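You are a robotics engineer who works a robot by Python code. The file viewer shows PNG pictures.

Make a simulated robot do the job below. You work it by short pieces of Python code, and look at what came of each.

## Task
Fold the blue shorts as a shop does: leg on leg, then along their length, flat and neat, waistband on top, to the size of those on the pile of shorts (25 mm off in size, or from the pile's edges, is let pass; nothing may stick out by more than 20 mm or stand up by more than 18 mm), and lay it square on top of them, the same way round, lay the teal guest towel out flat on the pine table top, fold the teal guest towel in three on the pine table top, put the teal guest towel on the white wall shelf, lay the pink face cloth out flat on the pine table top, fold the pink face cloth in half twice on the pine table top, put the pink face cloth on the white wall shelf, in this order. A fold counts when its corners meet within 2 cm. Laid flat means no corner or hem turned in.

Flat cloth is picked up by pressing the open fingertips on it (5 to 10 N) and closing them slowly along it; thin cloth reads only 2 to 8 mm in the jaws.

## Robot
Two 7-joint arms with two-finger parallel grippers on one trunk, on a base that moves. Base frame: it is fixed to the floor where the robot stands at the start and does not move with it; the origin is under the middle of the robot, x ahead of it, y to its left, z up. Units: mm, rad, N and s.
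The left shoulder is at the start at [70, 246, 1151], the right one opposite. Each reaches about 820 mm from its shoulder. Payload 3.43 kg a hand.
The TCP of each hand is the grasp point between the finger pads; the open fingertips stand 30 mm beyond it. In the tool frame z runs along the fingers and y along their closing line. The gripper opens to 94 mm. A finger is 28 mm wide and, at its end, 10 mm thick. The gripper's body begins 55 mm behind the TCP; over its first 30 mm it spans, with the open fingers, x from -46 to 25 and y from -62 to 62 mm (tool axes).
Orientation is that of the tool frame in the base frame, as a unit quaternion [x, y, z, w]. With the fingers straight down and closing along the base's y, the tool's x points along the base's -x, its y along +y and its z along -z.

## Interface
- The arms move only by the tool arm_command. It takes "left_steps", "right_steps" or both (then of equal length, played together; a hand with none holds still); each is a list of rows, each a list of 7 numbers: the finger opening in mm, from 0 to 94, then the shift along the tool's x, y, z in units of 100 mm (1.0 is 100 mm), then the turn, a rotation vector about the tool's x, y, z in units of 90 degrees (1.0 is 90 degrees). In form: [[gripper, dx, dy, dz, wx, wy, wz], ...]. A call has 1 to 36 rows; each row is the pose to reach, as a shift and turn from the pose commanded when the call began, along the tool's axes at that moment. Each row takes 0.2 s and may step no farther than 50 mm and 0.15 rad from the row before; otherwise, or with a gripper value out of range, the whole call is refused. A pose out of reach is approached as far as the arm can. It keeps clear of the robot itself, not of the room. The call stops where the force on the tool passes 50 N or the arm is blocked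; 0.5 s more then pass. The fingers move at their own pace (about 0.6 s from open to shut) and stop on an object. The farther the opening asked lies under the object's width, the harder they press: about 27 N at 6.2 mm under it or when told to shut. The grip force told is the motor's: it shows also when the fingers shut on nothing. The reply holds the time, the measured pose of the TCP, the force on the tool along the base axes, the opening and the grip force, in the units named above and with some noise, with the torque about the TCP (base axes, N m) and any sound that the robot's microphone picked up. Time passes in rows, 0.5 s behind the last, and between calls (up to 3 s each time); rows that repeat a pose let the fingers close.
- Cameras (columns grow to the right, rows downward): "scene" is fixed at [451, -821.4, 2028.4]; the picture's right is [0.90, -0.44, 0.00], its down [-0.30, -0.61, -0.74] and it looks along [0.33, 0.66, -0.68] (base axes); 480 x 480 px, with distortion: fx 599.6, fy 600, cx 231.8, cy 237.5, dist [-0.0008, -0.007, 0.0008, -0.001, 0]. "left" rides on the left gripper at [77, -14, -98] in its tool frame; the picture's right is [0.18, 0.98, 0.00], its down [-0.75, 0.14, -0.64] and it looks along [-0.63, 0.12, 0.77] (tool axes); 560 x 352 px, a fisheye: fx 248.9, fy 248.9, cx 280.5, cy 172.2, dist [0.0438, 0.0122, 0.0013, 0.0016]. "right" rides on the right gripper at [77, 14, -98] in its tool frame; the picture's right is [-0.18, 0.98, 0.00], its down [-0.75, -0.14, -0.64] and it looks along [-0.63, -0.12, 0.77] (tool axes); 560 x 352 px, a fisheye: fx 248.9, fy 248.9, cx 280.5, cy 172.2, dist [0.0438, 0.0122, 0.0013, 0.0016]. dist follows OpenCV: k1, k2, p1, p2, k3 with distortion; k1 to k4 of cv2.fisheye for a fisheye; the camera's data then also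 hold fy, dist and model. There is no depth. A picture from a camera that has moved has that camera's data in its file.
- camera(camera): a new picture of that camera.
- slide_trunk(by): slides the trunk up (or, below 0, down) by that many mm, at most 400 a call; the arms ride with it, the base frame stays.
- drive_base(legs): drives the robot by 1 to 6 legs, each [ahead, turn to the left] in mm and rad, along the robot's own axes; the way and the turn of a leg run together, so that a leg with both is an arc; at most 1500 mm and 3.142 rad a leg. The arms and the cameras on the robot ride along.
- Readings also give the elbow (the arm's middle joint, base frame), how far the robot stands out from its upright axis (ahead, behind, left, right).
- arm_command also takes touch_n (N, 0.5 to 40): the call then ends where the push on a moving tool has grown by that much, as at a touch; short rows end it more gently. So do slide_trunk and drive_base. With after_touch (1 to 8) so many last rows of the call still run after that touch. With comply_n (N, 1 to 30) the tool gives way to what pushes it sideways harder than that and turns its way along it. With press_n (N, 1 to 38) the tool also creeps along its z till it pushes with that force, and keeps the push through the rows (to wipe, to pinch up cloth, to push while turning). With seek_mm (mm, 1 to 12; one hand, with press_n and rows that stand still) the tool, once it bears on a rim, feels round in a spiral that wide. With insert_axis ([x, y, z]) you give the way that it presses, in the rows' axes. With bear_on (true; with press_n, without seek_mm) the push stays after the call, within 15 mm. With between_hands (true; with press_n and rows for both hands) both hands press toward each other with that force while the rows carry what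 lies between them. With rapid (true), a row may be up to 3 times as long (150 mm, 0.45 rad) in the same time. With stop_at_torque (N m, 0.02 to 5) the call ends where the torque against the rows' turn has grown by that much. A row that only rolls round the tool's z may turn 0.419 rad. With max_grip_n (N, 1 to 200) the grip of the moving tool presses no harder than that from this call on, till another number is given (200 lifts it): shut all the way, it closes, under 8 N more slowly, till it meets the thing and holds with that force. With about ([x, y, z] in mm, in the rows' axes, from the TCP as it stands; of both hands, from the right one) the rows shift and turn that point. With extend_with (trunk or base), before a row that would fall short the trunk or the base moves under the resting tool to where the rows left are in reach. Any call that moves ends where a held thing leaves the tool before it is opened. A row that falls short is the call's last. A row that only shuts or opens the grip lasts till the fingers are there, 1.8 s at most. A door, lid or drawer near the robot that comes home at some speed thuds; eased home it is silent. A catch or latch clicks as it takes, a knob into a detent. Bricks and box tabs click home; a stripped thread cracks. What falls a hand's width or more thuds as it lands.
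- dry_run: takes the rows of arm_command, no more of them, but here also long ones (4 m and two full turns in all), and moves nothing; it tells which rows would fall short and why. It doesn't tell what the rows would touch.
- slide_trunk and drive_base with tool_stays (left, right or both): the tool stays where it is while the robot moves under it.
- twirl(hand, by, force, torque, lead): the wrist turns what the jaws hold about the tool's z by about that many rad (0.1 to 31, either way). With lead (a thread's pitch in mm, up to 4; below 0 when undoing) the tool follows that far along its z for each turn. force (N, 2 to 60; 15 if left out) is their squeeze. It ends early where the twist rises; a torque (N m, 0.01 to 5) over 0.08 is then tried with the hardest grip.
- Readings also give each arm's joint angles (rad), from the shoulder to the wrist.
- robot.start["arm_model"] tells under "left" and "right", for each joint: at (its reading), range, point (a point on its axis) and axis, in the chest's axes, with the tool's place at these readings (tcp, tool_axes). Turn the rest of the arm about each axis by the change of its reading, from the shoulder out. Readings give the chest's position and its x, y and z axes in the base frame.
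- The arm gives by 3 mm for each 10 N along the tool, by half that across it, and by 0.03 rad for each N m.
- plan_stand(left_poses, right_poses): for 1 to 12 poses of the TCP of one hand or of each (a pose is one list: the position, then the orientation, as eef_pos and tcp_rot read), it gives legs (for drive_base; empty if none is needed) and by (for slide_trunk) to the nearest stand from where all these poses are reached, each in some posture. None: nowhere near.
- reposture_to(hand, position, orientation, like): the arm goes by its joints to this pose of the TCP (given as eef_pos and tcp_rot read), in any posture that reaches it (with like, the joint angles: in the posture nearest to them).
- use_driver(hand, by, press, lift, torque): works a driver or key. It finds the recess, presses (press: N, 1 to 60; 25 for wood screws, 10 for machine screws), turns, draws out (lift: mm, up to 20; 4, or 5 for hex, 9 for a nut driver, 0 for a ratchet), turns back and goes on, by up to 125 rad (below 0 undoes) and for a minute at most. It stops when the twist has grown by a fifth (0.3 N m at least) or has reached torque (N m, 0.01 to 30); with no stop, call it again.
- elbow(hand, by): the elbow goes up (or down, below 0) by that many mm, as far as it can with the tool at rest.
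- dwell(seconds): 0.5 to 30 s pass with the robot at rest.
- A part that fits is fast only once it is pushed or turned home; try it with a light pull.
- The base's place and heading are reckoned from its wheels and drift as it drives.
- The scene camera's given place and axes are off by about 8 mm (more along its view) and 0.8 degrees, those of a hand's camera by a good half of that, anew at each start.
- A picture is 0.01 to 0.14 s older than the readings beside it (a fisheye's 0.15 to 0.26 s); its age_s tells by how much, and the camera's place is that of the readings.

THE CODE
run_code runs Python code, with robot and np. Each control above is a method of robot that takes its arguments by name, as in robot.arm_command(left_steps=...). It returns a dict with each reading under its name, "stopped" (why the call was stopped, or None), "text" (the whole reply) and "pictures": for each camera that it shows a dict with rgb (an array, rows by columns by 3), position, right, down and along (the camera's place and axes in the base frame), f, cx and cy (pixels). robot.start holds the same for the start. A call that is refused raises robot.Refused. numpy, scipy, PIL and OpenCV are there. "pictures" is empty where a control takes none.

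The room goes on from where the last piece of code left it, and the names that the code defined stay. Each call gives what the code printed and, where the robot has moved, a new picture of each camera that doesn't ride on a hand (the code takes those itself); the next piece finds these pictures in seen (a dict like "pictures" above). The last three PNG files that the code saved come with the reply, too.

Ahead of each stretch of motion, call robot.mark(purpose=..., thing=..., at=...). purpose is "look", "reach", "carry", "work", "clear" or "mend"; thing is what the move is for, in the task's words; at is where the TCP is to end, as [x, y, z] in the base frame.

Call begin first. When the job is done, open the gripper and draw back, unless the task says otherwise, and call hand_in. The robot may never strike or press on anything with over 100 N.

Request:
begin()

```text
The code runs in /workdir/runs/start0.
time_s: 0.0
left_eef_pos: [446.0, 202.4, 1417.7]
left_tcp_rot: [0.0, 1.0, 0.001, 0.0]
left_force: [0.0, 0.0, 0.0]
left_ft_torque: [0.0, 0.0, 0.0]
left_width: 93.9
left_gripper_force: 0.1
left_joint angles: [2.894, 0.042, 0.258, 0.848, 1.18, -2.862, 1.482]
left_elbow: [169.0, 251.0, 1424.0]
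right_eef_pos: [400.9, -137.7, 1394.8]
right_tcp_rot: [-0.001, 1.0, 0.0, 0.002]
right_force: [0.0, 0.0, 0.0]
right_ft_torque: [0.0, 0.0, 0.0]
right_width: 93.9
right_gripper_force: 0.0
right_joint angles: [2.857, 0.307, 0.922, 1.152, 0.688, -2.698, 1.827]
right_elbow: [166.0, -311.0, 1417.0]
trunk travel left (down, up): [-731.0, 109.0]
robot x, y, heading: [2.8, -2.4, 0.002]
stands out: [490.0, 270.0, 310.0, 390.0]
chest position: [0.2, -0.1, 1150.6]
chest axes: [[1.0, 0.0, -0.0002], [0.0, 1.0, 0.0001], [0.0002, -0.0001, 1.0]]
at 0 s; pictures: scene
```

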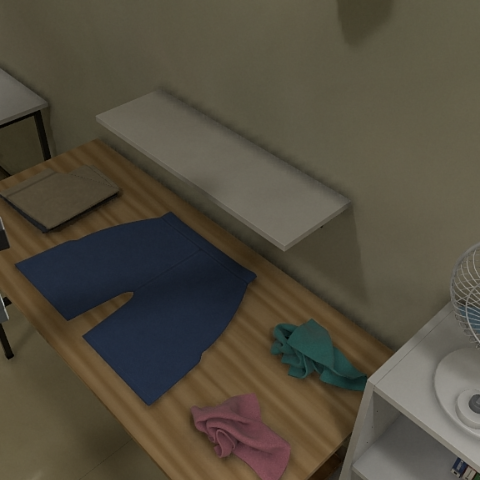

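```python
import cv2, json
from PIL import Image
print(robot.start.keys())
print({k:v for k,v in robot.start.items() if k not in('pictures','text')})
def save(p,name,sc=2):
    im=Image.fromarray(p['rgb']); im=im.resize((int(im.width*sc),int(im.height*sc)),Image.LANCZOS); im.save(name)
P={}
for c in ['scene','left','right']:
    r=robot.camera(camera=c); p=r['pictures'][c]; P[c]=p
    print(c,{k:v for k,v in p.items() if k!='rgb'})
    save(p,c+'.png',2.5 if c=='scene' else 2)
```

```text
dict_keys(['stopped', 'text', 'time_s', 'left_eef_pos', 'left_tcp_rot', 'left_force', 'left_ft_torque', 'left_width', 'left_gripper_force', 'left_joint angles', 'left_elbow', 'right_eef_pos', 'right_tcp_rot', 'right_force', 'right_ft_torque', 'right_width', 'right_gripper_force', 'right_joint angles', 'right_elbow', 'trunk travel left (down, up)', 'robot x, y, heading', 'stands out', 'chest position', 'chest axes', 'pictures', 'arm_model'])
{'stopped': None, 'time_s': 0.0, 'left_eef_pos': [446.0, 202.4, 1417.7], 'left_tcp_rot': [0.0, 1.0, 0.001, 0.0], 'left_force': [0.0, 0.0, 0.0], 'left_ft_torque': [0.0, 0.0, 0.0], 'left_width': 93.9, 'left_gripper_force': 0.1, 'left_joint angles': [2.894, 0.042, 0.258, 0.848, 1.18, -2.862, 1.482], 'left_elbow': [169.0, 251.0, 1424.0], 'right_eef_pos': [400.9, -137.7, 1394.8], 'right_tcp_rot': [-0.001, 1.0, 0.0, 0.002], 'right_force': [0.0, 0.0, 0.0], 'right_ft_torque': [0.0, 0.0, 0.0], 'right_width': 93.9, 'right_gripper_force': 0.0, 'right_joint angles': [2.857, 0.307, 0.922, 1.152, 0.688, -2.698, 1.827], 'right_elbow': [166.0, -311.0, 1417.0], 'trunk travel left (down, up)': [-731.0, 109.0], 'robot x, y, heading': [2.8, -2.4, 0.002], 'stands out': [490.0, 270.0, 310.0, 390.0], 'chest position': [0.2, -0.1, 1150.6], 'chest axes': [[1.0, 0.0, -0.0002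], [0.0, 1.0, 0.0001], [0.0002, -0.0001, 1.0]], 'arm_model': {'left': {'at': [2.89445, 0.04206, 0.25761, 0.8484, 1.17932, -2.86164, 1.48213], 'range': [[-1.15192, 2.96706], [-0.40143, 2.56563], [-2.56563, 2.56563], [0.03491, 2.51327], [-2.86234, 2.86234], [-2.86234, 2.86234], [-3.00197, 3.00197]], 'point': [[69.8, 177.1, 0.1], [69.8, 246.3, 0.1], [91.0, 250.0, 84.2], [168.4, 251.0, 273.9], [248.2, 239.5, 350.3], [445.4, 202.4, 457.4], [445.4, 202.5, 402.4]], 'axis': [[0.0, -1.0, 0.0001], [-0.9696, 0.0, 0.2445], [-0.2443, -0.0422, -0.9688], [0.237, 0.9661, -0.1019], [-0.867, 0.163, -0.4709], [-0.8628, -0.0776, 0.4995], [-0.0007, -0.0009, 1.0]], 'slides': [False, False, False, False, False, False, False], 'tcp': [445.5, 202.6, 267.4], 'tool_axes': [[-1.0, -0.0006, -0.0007], [-0.0006, 1.0, 0.0009], [0.0007, 0.0009, -1.0]]}, 'right': {'at': [2.85798, 0.30665, 0.92153, 1.15174, 0.68783, -2.69741, 1.82788], 'range': [[-1.15192, 2.96706], [-0.40143, 2.56563], [-2.56563, 2.56563], [0.03491, 2.51327], [-2.86234, 2.86234], [-2.86234, 2.86234], [-3.00197, 3.00197]], 'point': [[69.8, -177.0, 0.1], [69.8, -246.2, 0.1], [93.0, -272.4, 79.6], [166.2, -311.1, 266.9], [240.6, -267.3, 336.9], [399.8, -137.4, 434.4], [400.0, -137.5, 379.4]], 'axis': [[0.0, -1.0, 0.0001], [0.9601, 0.0, -0.2797], [0.2667, -0.3017, 0.9153], [-0.7137, 0.5764, 0.398], [0.7002, 0.5709, 0.4288], [0.8387, 0.2213, -0.4977], [0.0031, -0.0006, -1.0]], 'slides': [False, False, False, False, False, False, False], 'tcp': [400.4, -137.6, 244.4], 'tool_axes': [[-1.0, -0.0018, -0.0031], [-0.0018, 1.0, -0.0006], [0.0031, -0.0006, -1.0]]}}}
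scene {'position': array([ 451. , -821.4, 2028.4]), 'right': array([ 0.8971, -0.4418,  0.    ]), 'down': array([-0.2987, -0.6066, -0.7368]), 'along': array([ 0.3255,  0.661 , -0.6761]), 'f': 599.6, 'cx': 231.8, 'cy': 237.5, 'fy': 600.0, 'dist': array([-0.0008, -0.007 ,  0.0008, -0.001 ,  0.    ]), 'model': 'radial', 'age_s': 0.12}
left {'position': array([ 368.5,  187.6, 1516.2]), 'right': array([-0.184 ,  0.9829,  0.0014]), 'down': array([0.7532, 0.1401, 0.6427]), 'along': array([ 0.6315,  0.1193, -0.7662]), 'f': 248.9, 'cx': 280.5, 'cy': 172.2, 'fy': 248.9, 'dist': array([0.0438, 0.0122, 0.0013, 0.0016]), 'model': 'fisheye', 'age_s': 0.237}
right {'position': array([ 324.6, -124.6, 1491.3]), 'right': array([1.830e-01, 9.831e-01, 3.000e-04]), 'down': array([ 0.752 , -0.1403,  0.6442]), 'along': array([ 0.6333, -0.1177, -0.7649]), 'f': 248.9, 'cx': 280.5, 'cy': 172.2, 'fy': 248.9, 'dist': array([0.0438, 0.0122, 0.0013, 0.0016]), 'model': 'fisheye', 'age_s': 0.242}
at 0 s; pictures: scene.png, left.png, right.png
```

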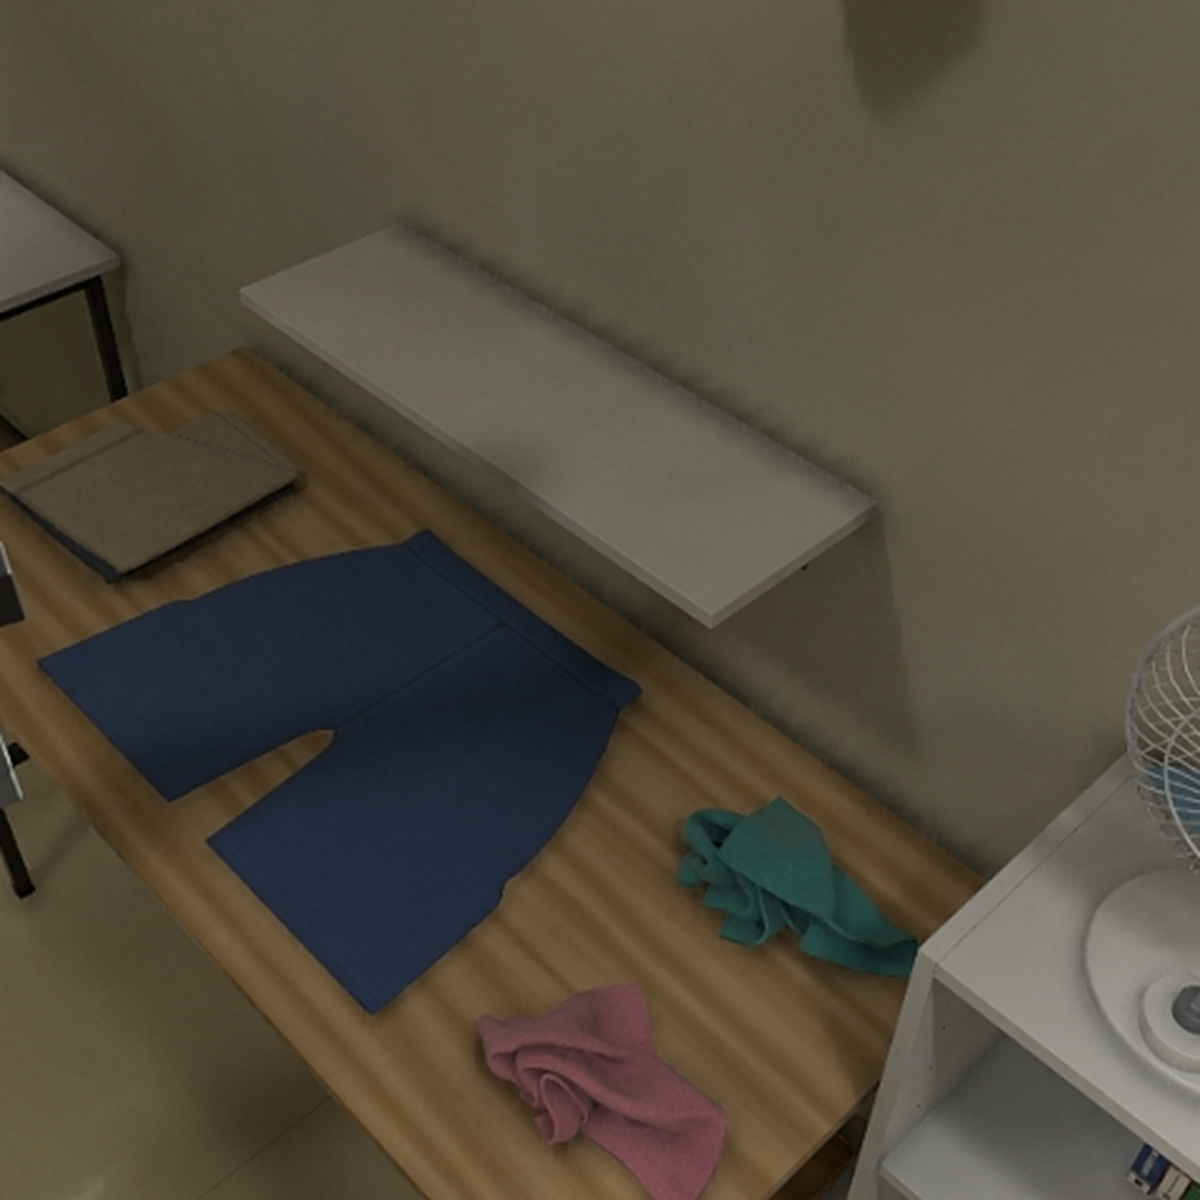

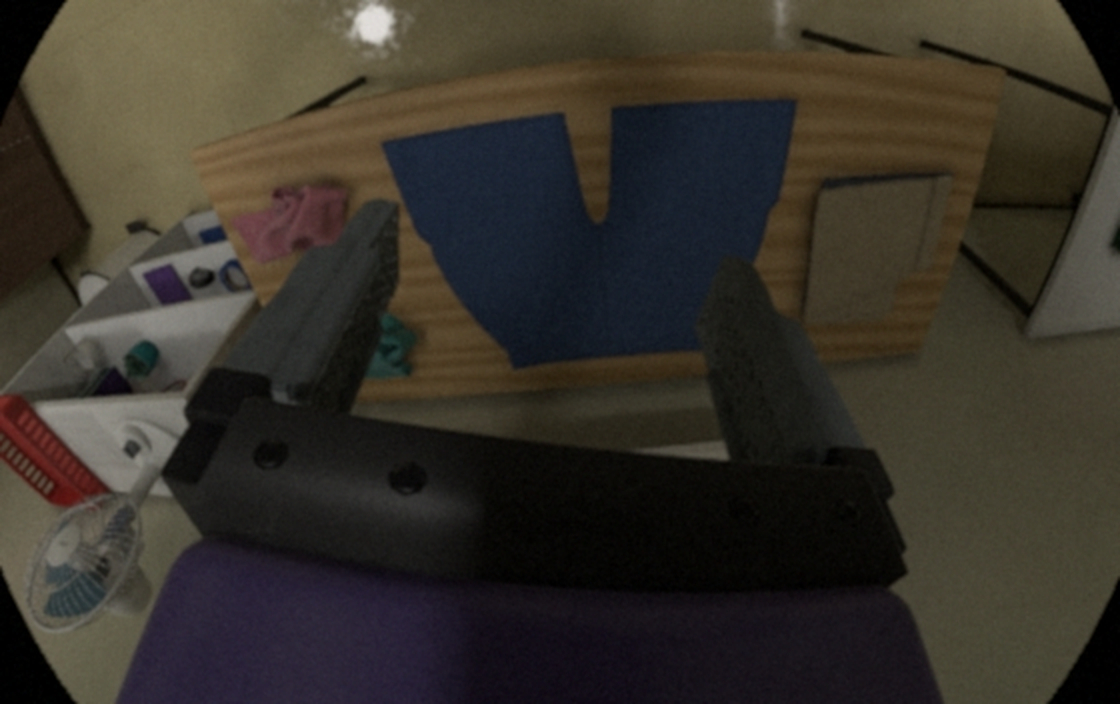

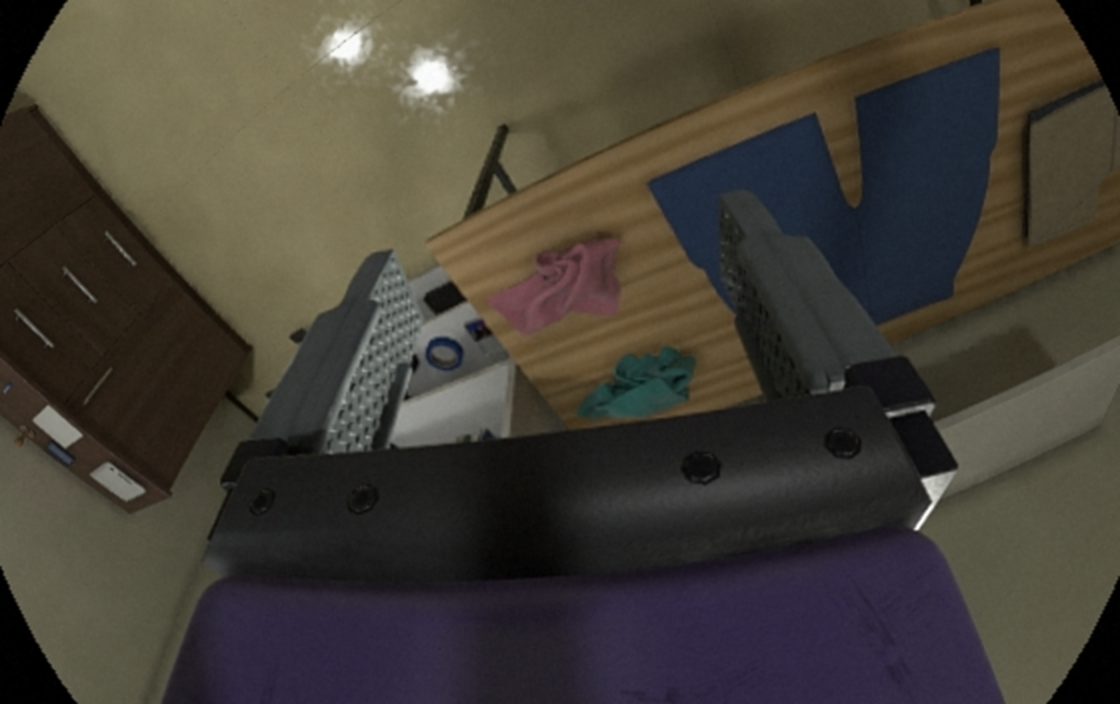

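```python
from scipy.spatial.transform import Rotation as Rot
def Kof(p): return np.array([[p['f'],0,p['cx']],[0,p['fy'],p['cy']],[0,0,1.]])
def Rof(p):
    R=np.stack([p['right'],p['down'],p['along']],1).astype(float)
    u,s,vt=np.linalg.svd(R); return u@vt
def ray(p,uv):
    uv=np.array(uv,float).reshape(-1,1,2)
    if p['model']=='fisheye': n=cv2.fisheye.undistortPoints(uv,Kof(p),np.array(p['dist'],float))
    else: n=cv2.undistortPoints(uv,Kof(p),np.array(p['dist'],float))
    d=np.c_[n.reshape(-1,2),np.ones(len(n))]@Rof(p).T
    return d/np.linalg.norm(d,axis=1,keepdims=True)
def proj(p,X):
    X=np.array(X,float).reshape(-1,3); c=(X-p['position'])@Rof(p)
    if p['model']=='fisheye':
        r=np.hypot(c[:,0],c[:,1])+1e-9; th=np.arctan2(r,c[:,2]); k=p['dist']
        td=th*(1+k[0]*th**2+k[1]*th**4+k[2]*th**6+k[3]*th**8)
        return np.c_[p['f']*td*c[:,0]/r+p['cx'],p['fy']*td*c[:,1]/r+p['cy']]
    x=c[:,0]/c[:,2];y=c[:,1]/c[:,2];k1,k2,p1,p2,k3=p['dist'];r2=x*x+y*y;rad=1+k1*r2+k2*r2**2+k3*r2**3
    return np.c_[p['f']*(x*rad+2*p1*x*y+p2*(r2+2*x*x))+p['cx'],p['fy']*(y*rad+p1*(r2+2*y*y)+2*p2*x*y)+p['cy']]
def onz(p,uv,z):
    d=ray(p,uv); t=(z-p['position'][2])/d[:,2]; return p['position']+d*t[:,None]
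def tri(obs):
    A=np.zeros((3,3));b=np.zeros(3);L=[]
    for p,uv in obs:
        d=ray(p,uv)[0];M=np.eye(3)-np.outer(d,d);A+=M;b+=M@p['position'];L.append((M,p['position']))
    X=np.linalg.solve(A,b);return X,[np.linalg.norm(M@(X-o)) for M,o in L]
np.set_printoptions(precision=1,suppress=True)
def S(u,v,sc=2.5): return ((u+.5)/sc-.5,(v+.5)/sc-.5)
pts={'hemRout':((373,1013),(383,142),(649,183)),'hemRin':((206,842),(563,113),(815,114)),'hemLin':((169,801),(612,107),(856,97)),'hemLout':((38,662),(796,100),(999,48)),
'crotch':((332,733),(599,223),(855,207)),'waistR':((642,691),(513,367),None),'waistL':((427,529),None,(952,297)),'tabFarL':((240,346),(921,353),None),'tabNearR':(None,(194,150),(427,240)),
'pileNR':((112,582),(822,181),(1028,112)),'pileFR':((300,475),(805,325),(1028,246))}
for k,(s,l,r) in pts.items():
    o=[]
    if s:o.append((P['scene'],S(*s)))
    if l:o.append((P['left'],S(*l,2)))
    if r:o.append((P['right'],S(*r,2)))
    X,e=tri(o);print(k,X,np.array(e))
    if l and r: print('    hands only',tri(o[-2:]))
```

```text
hemRout [620.8 -42.6 785.4] [3.  3.8 3.2]
    hands only (array([627.6, -44.4, 771.5]), [np.float64(1.10001439238895), np.float64(1.100014392389104)])
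hemRin [537.  220.1 788.9] [4.6 4.3 4.4]
    hands only (array([543.8, 223.9, 771.2]), [np.float64(0.6733159325021961), np.float64(0.6733159325021453)])
hemLin [514.7 287.6 790.9] [3.4 3.3 4.6]
    hands only (array([519.8, 292.4, 773.4]), [np.float64(1.0151779692597946), np.float64(1.0151779692595466)])
hemLout [432.8 550.8 797. ] [4.6 2.5 5.8]
    hands only (array([436.7, 564. , 775.2]), [np.float64(0.37292075150221343), np.float64(0.37292075150226117)])
crotch [704.2 310.4 784.3] [3.7 4.5 5.3]
    hands only (array([716.7, 317.8, 762.2]), [np.float64(1.134011806398121), np.float64(1.1340118063981532)])
waistR [1041.6  216.   787. ] [1.7 1.7]
waistL [920.3 571.  799.9] [3.6 3.6]
tabFarL [ 833.8 1098.8  796.9] [2.7 2.7]
tabNearR [ 675.4 -426.4  739.2] [3.3 3.3]
    hands only (array([ 675.4, -426.4,  739.2]), [np.float64(3.2908228373419015), np.float64(3.290822837341824)])
pileNR [540.9 648.1 796.9] [5.8 3.3 7.6]
    hands only (array([549.5, 670.1, 766.6]), [np.float64(1.6025869533623358), np.float64(1.6025869533626846)])
pileFR [815.6 748.8 801.3] [4.6 6.3 7.9]
    hands only (array([843.3, 786.3, 762. ]), [np.float64(2.5413747277708794), np.float64(2.541374727770836)])
at 0 s; pictures: none, as the robot has not moved
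```

```python
TH=np.arctan2(620.8-432.8,550.8+42.6); print(TH)
def frame(th): 
    return np.array([np.cos(th),np.sin(th),0]),np.array([-np.sin(th),np.cos(th),0])
def ortho(p,z,ur,vr,th=None,res=1.0,grid=100,gain=1.0):
    # picture: up = +u (away), right = -v
    th=TH if th is None else th
    eu,ev=frame(th)
    us=np.arange(ur[1],ur[0],-res); vs=np.arange(vr[1],vr[0],-res)
    U,V=np.meshgrid(us,vs,indexing='ij')
    X=U[...,None]*eu+V[...,None]*ev+np.array([0,0,z])
    uv=proj(p,X.reshape(-1,3)).reshape(len(us),len(vs),2).astype(np.float32)
    im=cv2.remap(p['rgb'],uv[...,0],uv[...,1],cv2.INTER_CUBIC)
    im=np.clip(im.astype(float)*gain,0,255).astype(np.uint8)
    if grid:
        ov=im.copy()
        for u in np.arange(np.ceil(ur[0]/grid)*grid,ur[1],grid):
            y=int(round((ur[1]-u)/res)); cv2.line(ov,(0,y),(im.shape[1],y),(255,255,0),1)
        for v in np.arange(np.ceil(vr[0]/grid)*grid,vr[1],grid):
            x=int(round((vr[1]-v)/res)); cv2.line(ov,(x,0),(x,im.shape[0]),(255,255,0),1)
        im=cv2.addWeighted(ov,.25,im,.75,0)
        for u in np.arange(np.ceil(ur[0]/grid)*grid,ur[1],grid):
            y=int(round((ur[1]-u)/res)); cv2.putText(im,str(int(u)),(2,y-2),0,.4,(255,255,255),1)
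        for v in np.arange(np.ceil(vr[0]/grid)*grid,vr[1],grid):
            x=int(round((vr[1]-v)/res)); cv2.putText(im,str(int(v)),(x+2,12),0,.4,(255,255,255),1)
    return im
for c,z in [('scene',785),('left',775),('right',775)]:
    Image.fromarray(ortho(P[c],z,(400,1250),(-700,900),gain=1.5)).save('o_'+c+'.png')
```

```text
0.3068141588943772
at 0 s; pictures: o_scene.png, o_left.png, o_right.png
```

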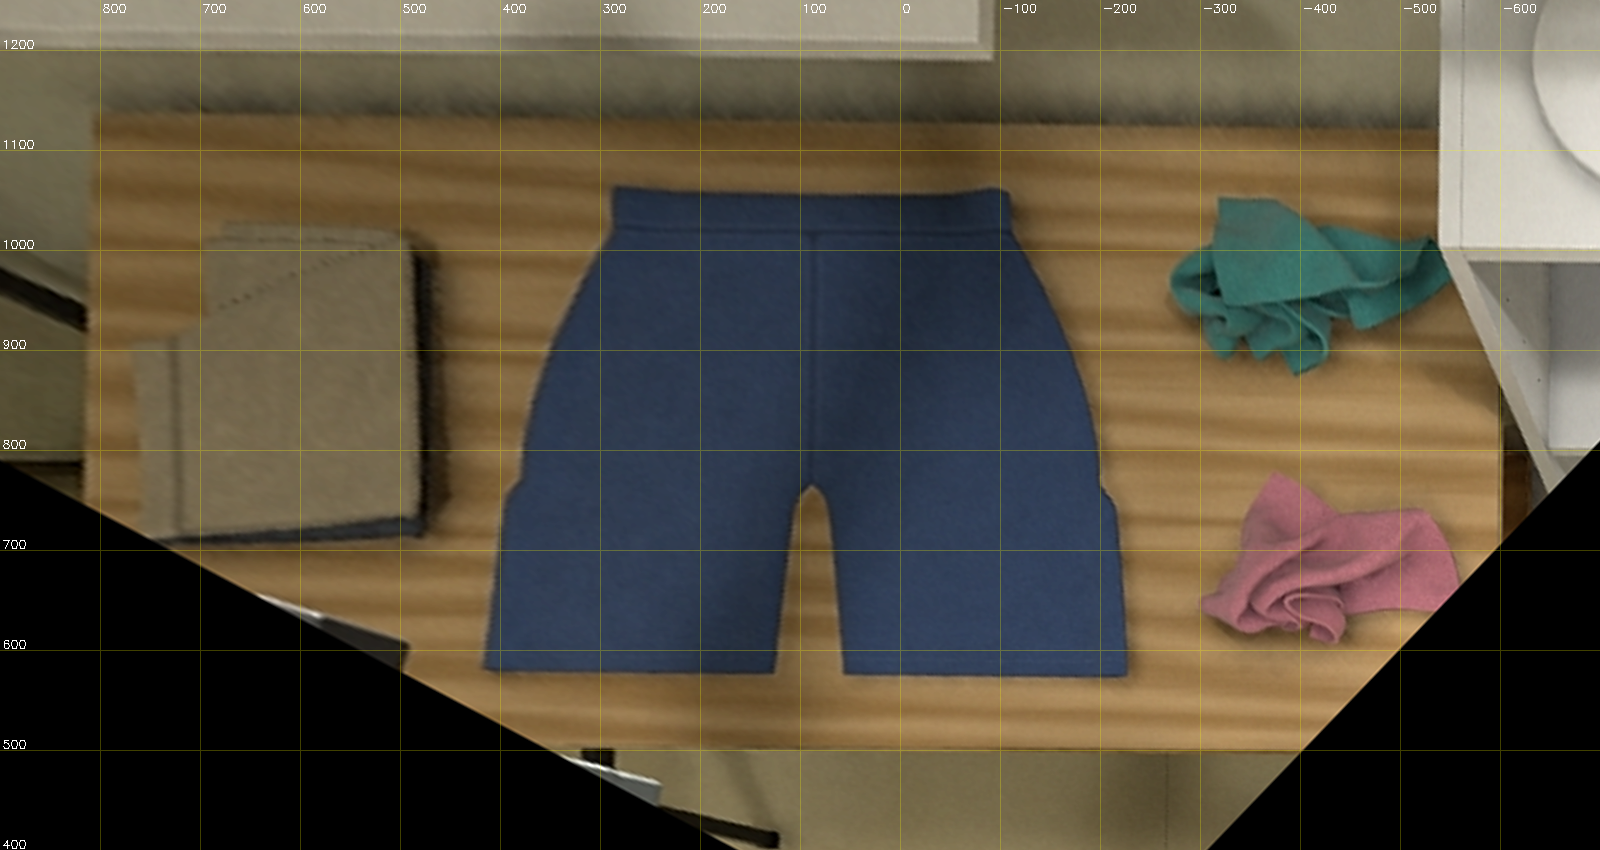

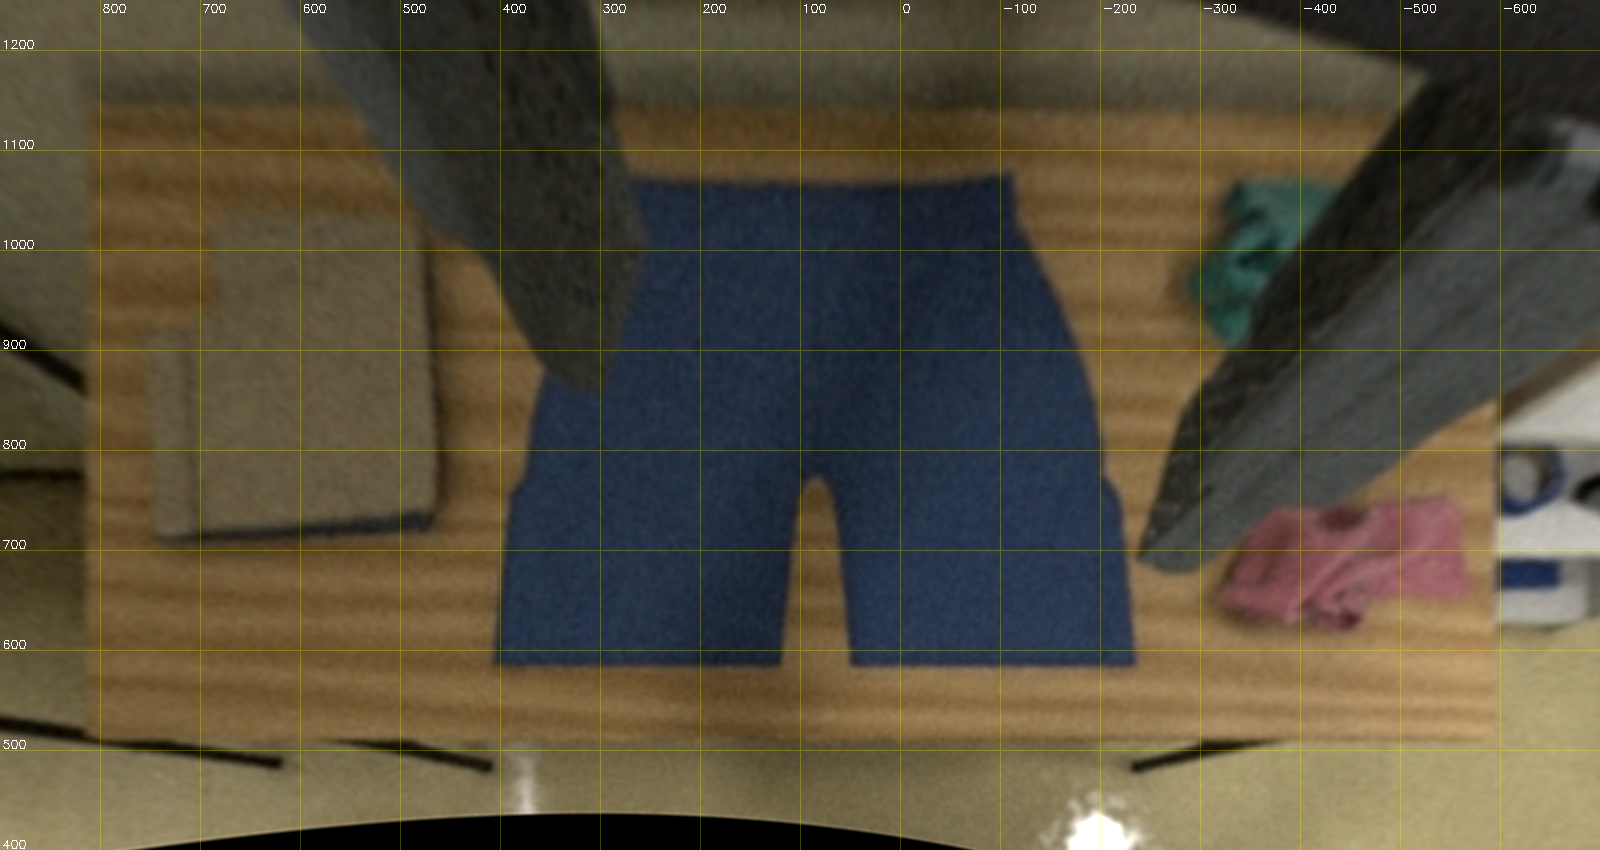

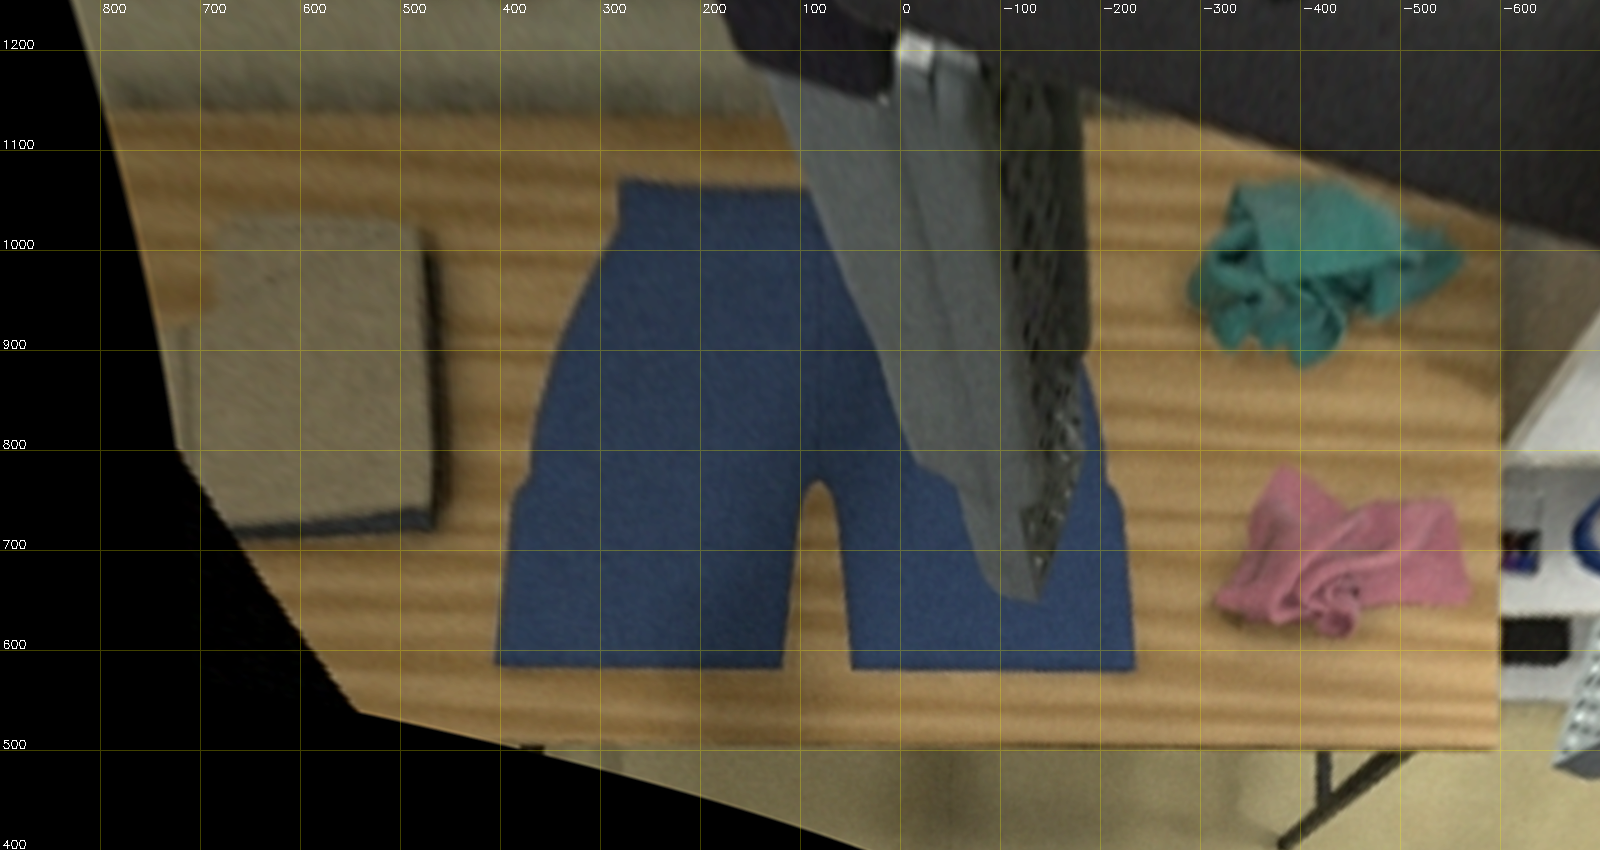

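```python
def avgpic(c,n=6):
    ps=[robot.camera(camera=c)['pictures'][c] for _ in range(n)]
    p=dict(ps[-1]); p['rgb']=np.mean([q['rgb'].astype(float) for q in ps],0).round().astype(np.uint8)
    for k in ('position','right','down','along'): p[k]=np.mean([q[k] for q in ps],0)
    return p
A0={c:avgpic(c,8) for c in ['scene','left','right']}
def crop(p,box,sc,name,gain=1.0):
    im=np.clip(p['rgb'].astype(float)*gain,0,255).astype(np.uint8)
    im=Image.fromarray(im).crop(box); im.resize((int(im.width*sc),int(im.height*sc)),Image.BICUBIC).save(name)
crop(A0['scene'],(0,130,150,250),8,'a.png',2)
crop(A0['left'],(380,60,500,190),8,'b.png',2)
crop(A0['scene'],(170,290,400,480),5,'c.png',1.7)
eu,ev=frame(TH)
def UV(X): X=np.array(X,float); return np.stack([X@eu,X@ev,X[...,2]],-1)
def onu(p,uv,u):
    d=ray(p,uv); t=(u-p['position']@eu)/(d@eu); return p['position']+d*t[:,None]
for uw in (1135,1150,1165):
    b=onu(P['scene'],[S(877,502),S(397,224)],uw); print(UV(b))
    z=b[:,2].mean(); print('  front',UV(onz(P['scene'],[S(712,615),S(240,290)],z)))
```

```text
[[1135.  -325.4 1146.8]
 [1135.   387.9 1152.1]]
  front [[ 908.1 -324.5 1149.5]
 [ 918.4  396.1 1149.5]]
[[1150.  -316.  1132.9]
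 [1150.   408.5 1138.3]]
  front [[ 919.6 -315.2 1135.6]
 [ 930.   416.8 1135.6]]
[[1165.  -306.7 1119.1]
 [1165.   429.1 1124.5]]
  front [[ 931.  -305.8 1121.8]
 [ 941.6  437.5 1121.8]]
at 0 s; pictures: a.png, b.png, c.png
```

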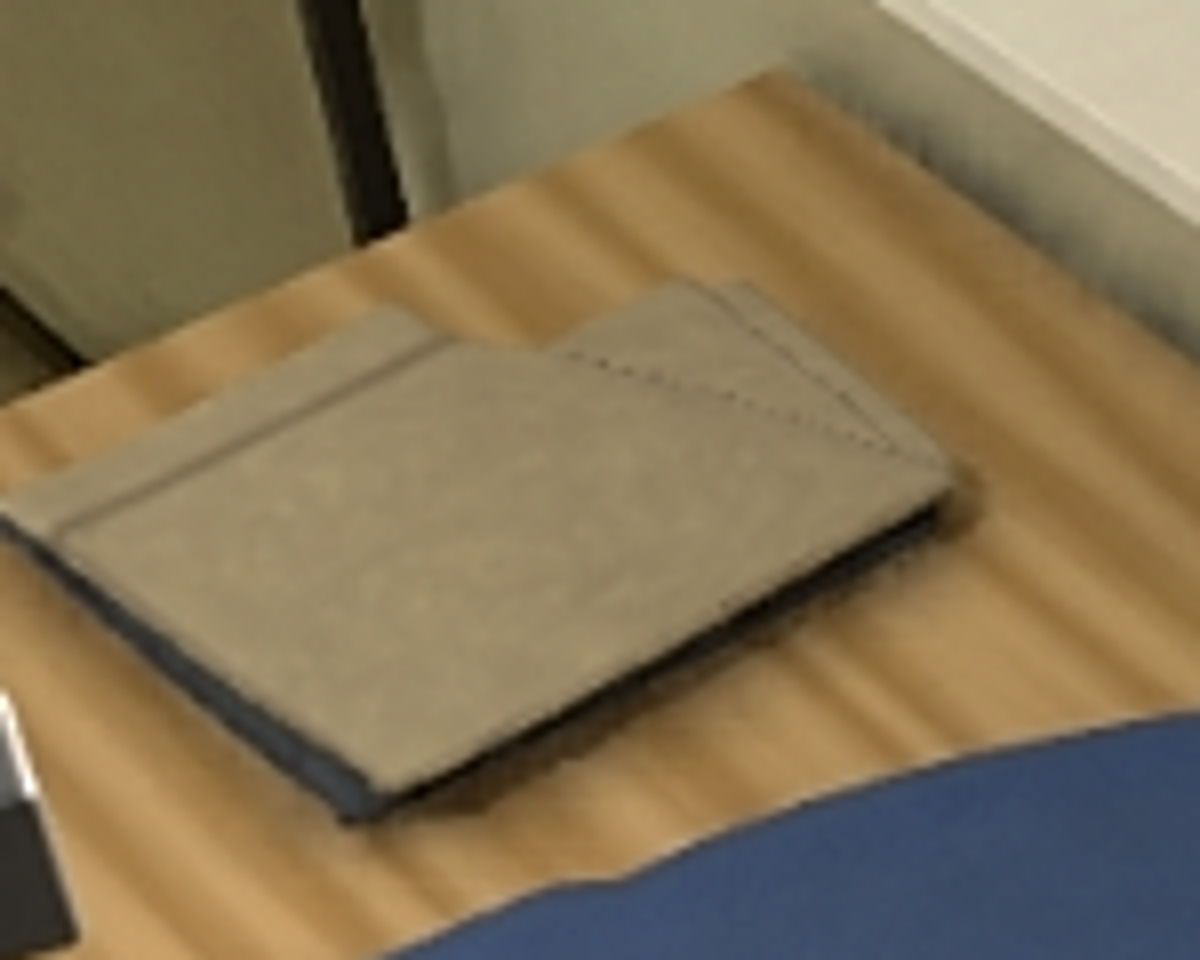

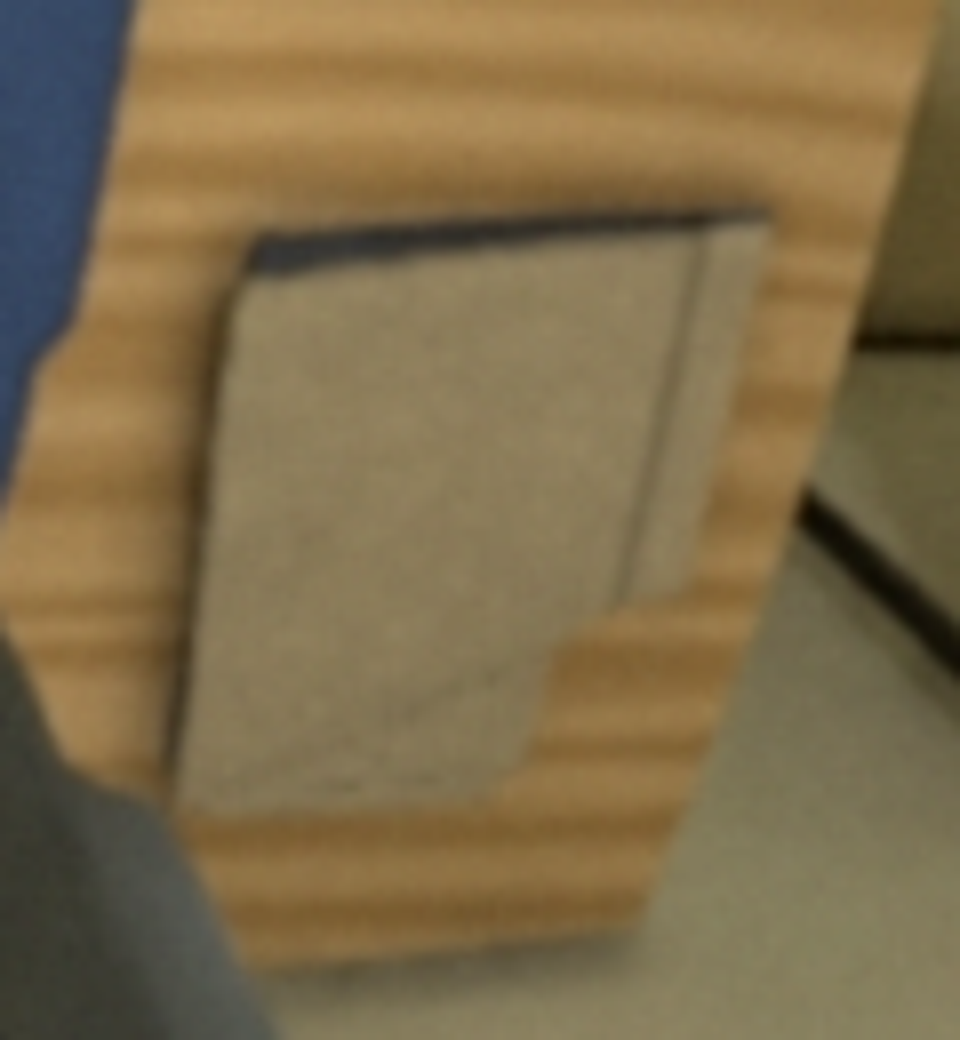

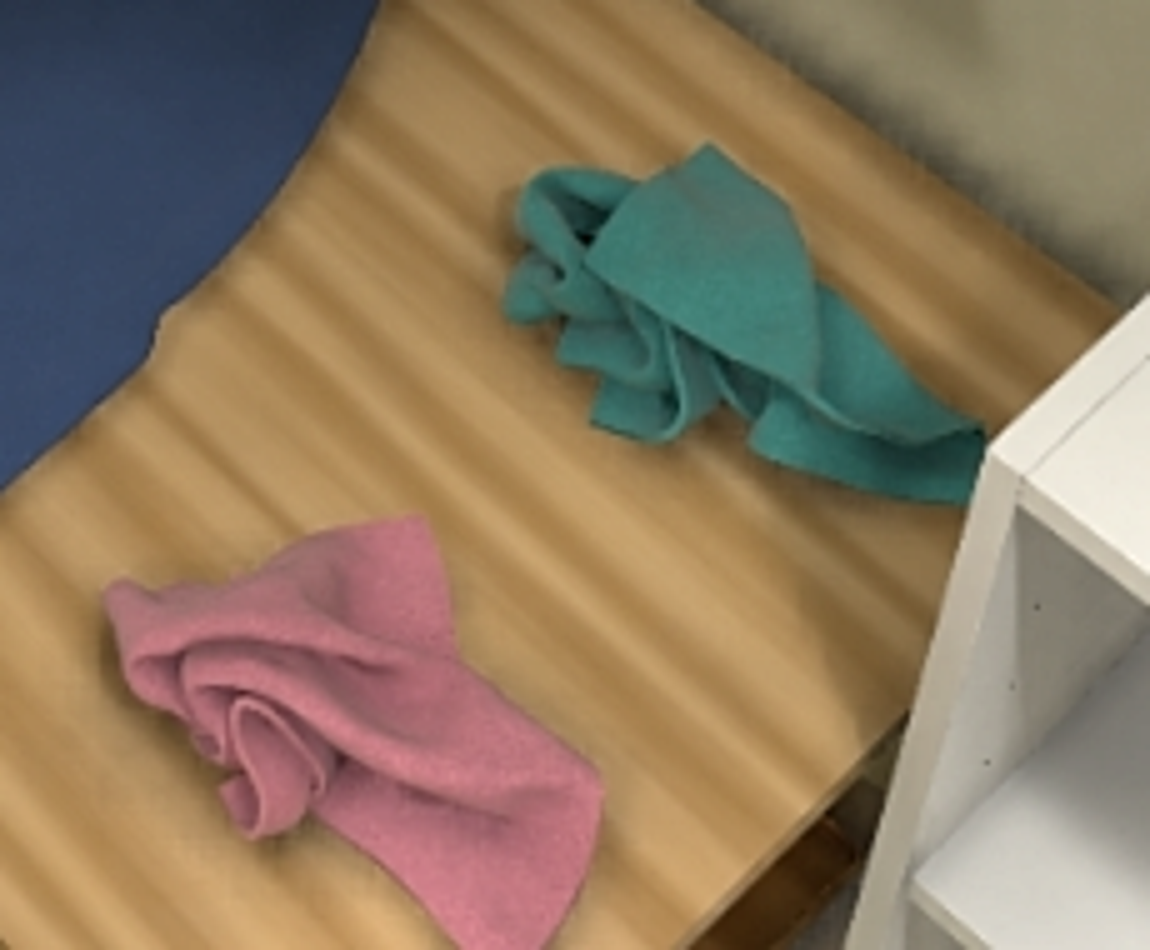

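```python
AM=robot.start['arm_model']
def rodr(a,t):
    K=np.array([[0,-a[2],a[1]],[a[2],0,-a[0]],[-a[1],a[0],0]]);return np.eye(3)+np.sin(t)*K+(1-np.cos(t))*K@K
MD={}
for h in AM:
    m=AM[h];ax=np.array(m['axis']);ax/=np.linalg.norm(ax,axis=1,keepdims=True)
    T=np.array(m['tool_axes']).T;u,s,vt=np.linalg.svd(T)
    MD[h]=dict(at=np.array(m['at']),rg=np.array(m['range']),pt=np.array(m['point']),ax=ax,tcp=np.array(m['tcp']),R=u@vt)
def fk(h,q):
    m=MD[h];R=np.eye(3);t=np.zeros(3);pts=[];axs=[]
    for i in range(7):
        pts.append(R@m['pt'][i]+t);axs.append(R@m['ax'][i])
        Ri=rodr(m['ax'][i],q[i]-m['at'][i]);t=t+R@(m['pt'][i]-Ri@m['pt'][i]);R=R@Ri
    return R@m['tcp']+t,R@m['R'],np.array(pts),np.array(axs)
for h in MD:
    p,R,pts,axs=fk(h,np.zeros(7));print(h,p);print(pts);print(np.round(axs,2).tolist());print(np.round(R,2).tolist())
r=robot.dry_run(left_steps=[[94,0,0,3,0,0,0]],right_steps=[[94,0,0,3,0,0,0]]);print(r['text'])
r=robot.plan_stand(left_poses=[[880,560,805,0,1,0,0]],right_poses=[[620,-20,805,0,1,0,0]]);print(r)
```

```text
left [  69.8  246.3 -813.9]
[[  69.8  177.1    0.1]
 [  69.8  246.3    0.1]
 [  69.8  246.3  -86.7]
 [  40.2  246.3 -289.5]
 [  69.9  246.3 -396.5]
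 [  69.9  246.3 -623.9]
 [  69.8  246.3 -678.9]]
[[0.0, -1.0, 0.0], [1.0, -0.0, 0.0], [-0.0, 0.0, 1.0], [0.0, 1.0, 0.0], [-0.0, -0.0, 1.0], [-0.0, -0.87, 0.5], [0.0, -0.0, 1.0]]
[[-1.0, 0.0, -0.0], [0.0, 1.0, 0.0], [0.0, 0.0, -1.0]]
right [  69.8 -246.3 -813.9]
[[  69.8 -177.     0.1]
 [  69.8 -246.2    0.1]
 [  69.8 -246.2  -86.7]
 [  40.2 -246.2 -289.4]
 [  69.9 -246.2 -396.5]
 [  69.9 -246.2 -623.9]
 [  69.8 -246.2 -678.9]]
[[0.0, -1.0, 0.0], [-1.0, 0.0, -0.0], [0.0, -0.0, -1.0], [0.0, 1.0, -0.0], [0.0, -0.0, -1.0], [0.0, -0.87, -0.5], [0.0, -0.0, -1.0]]
[[-1.0, -0.0, 0.0], [-0.0, 1.0, -0.0], [-0.0, -0.0, -1.0]]
every row is in reach
{'stopped': None, 'text': 'legs: [[0.0, 0.644], [375.0, 0.0], [0.0, -0.906]]\nby: 0.0', 'legs': [[0.0, 0.644], [375.0, 0.0], [0.0, -0.906]], 'by': 0.0, 'pictures': {}}
at 0 s; pictures: scene
```

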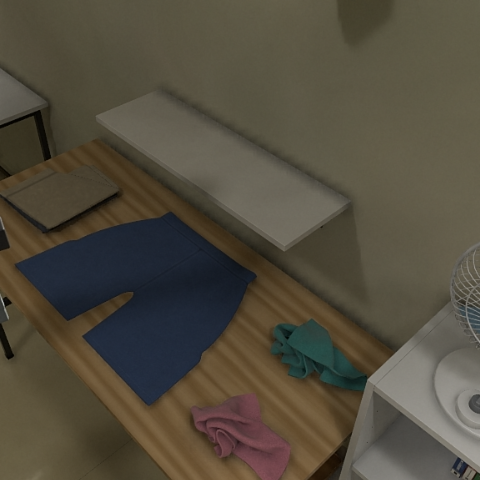

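```python
ST=dict(robot.start)
def pose(h,r=None):
    r=ST if r is None else r
    return np.array(r[h+'_eef_pos'],float),Rot.from_quat(r[h+'_tcp_rot'])
def row(p0,R0,p,R,g):
    return [float(g)]+list(map(float,R0.inv().apply(np.array(p)-p0)/100))+list(map(float,(R0.inv()*R).as_rotvec()/(np.pi/2)))
RD=Rot.from_quat([0,1,0,0])
p0,R0=pose('left')
for tgt in [[(400,100,760)]+[(x,0,760) for x in range(380,60,-20)],[(300,380,760),(0,420,760)]+[(0,y,760) for y in range(380,100,-20)]]:
    rows=[row(p0,R0,t,RD,0) for t in tgt]
    r=robot.dry_run(left_steps=rows);print(tgt);print(r['text']);print({k:v for k,v in r.items() if k!='text'})
```

```text
[(400, 100, 760), (380, 0, 760), (360, 0, 760), (340, 0, 760), (320, 0, 760), (300, 0, 760), (280, 0, 760), (260, 0, 760), (240, 0, 760), (220, 0, 760), (200, 0, 760), (180, 0, 760), (160, 0, 760), (140, 0, 760), (120, 0, 760), (100, 0, 760), (80, 0, 760)]
left hand would fall short: row 13, 14, 15, 16, 17 (row 13: the arm would meet the robot's body; short by 10.0 mm and 0.0 rad; the last pose is in reach with the trunk moved by 50.0 mm; with extend_with the robot looks for a place from which the rows are in reach)
{'stopped': None, 'left hand would fall short': "row 13, 14, 15, 16, 17 (row 13: the arm would meet the robot's body; short by 10.0 mm and 0.0 rad; the last pose is in reach with the trunk moved by 50.0 mm; with extend_with the robot looks for a place from which the rows are in reach)", 'pictures': {}}
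[(300, 380, 760), (0, 420, 760), (0, 380, 760), (0, 360, 760), (0, 340, 760), (0, 320, 760), (0, 300, 760), (0, 280, 760), (0, 260, 760), (0, 240, 760), (0, 220, 760), (0, 200, 760), (0, 180, 760), (0, 160, 760), (0, 140, 760), (0, 120, 760)]
left hand would fall short: row 4, 5, 6, 7, 8, 9, 10, 11, 12, 13, 14, 15, 16 (row 4: joint 4 at its end (1 is at the shoulder); short by 21.0 mm and 0.0 rad; no clear posture reaches the last pose from here; it does with the base -200.0 mm ahead and 0.0 to the left; it does with the tool turned by [0.0, 0.524, 0.0] rad about the base axes; with extend_with the robot looks for a place from which the rows are in reach)
{'stopped': None, 'left hand would fall short': 'row 4, 5, 6, 7, 8, 9, 10, 11, 12, 13, 14, 15, 16 (row 4: joint 4 at its end (1 is at the shoulder); short by 21.0 mm and 0.0 rad; no clear posture reaches the last pose from here; it does with the base -200.0 mm ahead and 0.0 to the left; it does with the tool turned by [0.0, 0.524, 0.0] rad about the base axes; with extend_with the robot looks for a place from which the rows are in reach)', 'pictures': {}}
at 0 s; pictures: scene
```

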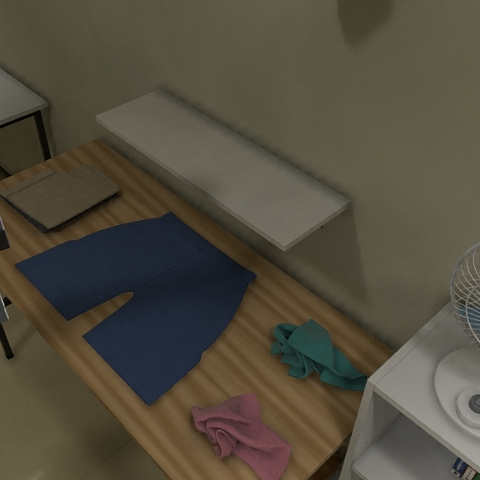

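```python
def Rfrom(z,y):
    z=np.array(z,float);z/=np.linalg.norm(z);y=np.array(y,float);y=y-z*(y@z);y/=np.linalg.norm(y);return Rot.from_matrix(np.stack([np.cross(y,z),y,z],1))
def probe(h,seq):
    p0,R0=pose(h)
    rows=[row(p0,R0,t,R,0) for t,R in seq]
    r=robot.dry_run(**{h+'_steps':rows});print(r['text'][:330])
Rb=Rfrom([-1,0,-1],[0,1,0])
s=[((400,100,760),RD)]+[((x,0,700),Rb) for x in range(260,-80,-20)]
print([t[0][0] for t in s]);probe('left',s)
Rs=Rfrom([0,-1,-1],[0,1,-1])
for x in (50,-50,-130):
    s=[((300,380,660),RD),((x,400,600),RD)]+[((x,y,640),Rs) for y in range(300,-20,-20)]
    print(x,[t[0][1] for t in s]);probe('left',s)
```

```text
[400, 260, 240, 220, 200, 180, 160, 140, 120, 100, 80, 60, 40, 20, 0, -20, -40, -60]
left hand would fall short: row 17, 18 (row 17: the arm would meet the robot's body; short by 15.0 mm and 0.0 rad; no clear posture reaches the last pose from here; it does with the base -100.0 mm ahead and 0.0 to the left; with extend_with the robot looks for a place from which the rows are in reach)
50 [380, 400, 300, 280, 260, 240, 220, 200, 180, 160, 140, 120, 100, 80, 60, 40, 20, 0]
every row is in reach
-50 [380, 400, 300, 280, 260, 240, 220, 200, 180, 160, 140, 120, 100, 80, 60, 40, 20, 0]
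left hand would fall short: row 10, 11, 12, 13, 14, 15, 16, 17, 18 (row 10: the arm would meet the robot's body; short by 21.0 mm and 0.0 rad; no clear posture reaches the last pose from here; it does with the base -100.0 mm ahead and 0.0 to the left; with extend_with the robot looks for a place from which the rows are in reach)
-130 [380, 400, 300, 280, 260, 240, 220, 200, 180, 160, 140, 120, 100, 80, 60, 40, 20, 0]
left hand would fall short: row 10, 11, 12, 13, 14, 15, 16, 17, 18 (row 10: the arm would meet the robot's body; short by 21.0 mm and 0.0 rad; no clear posture reaches the last pose from here; it does with the base 100.0 mm ahead and 0.0 to the left; with extend_with the robot looks for a place from which the rows are in reach)
at 0 s; pictures: scene
```

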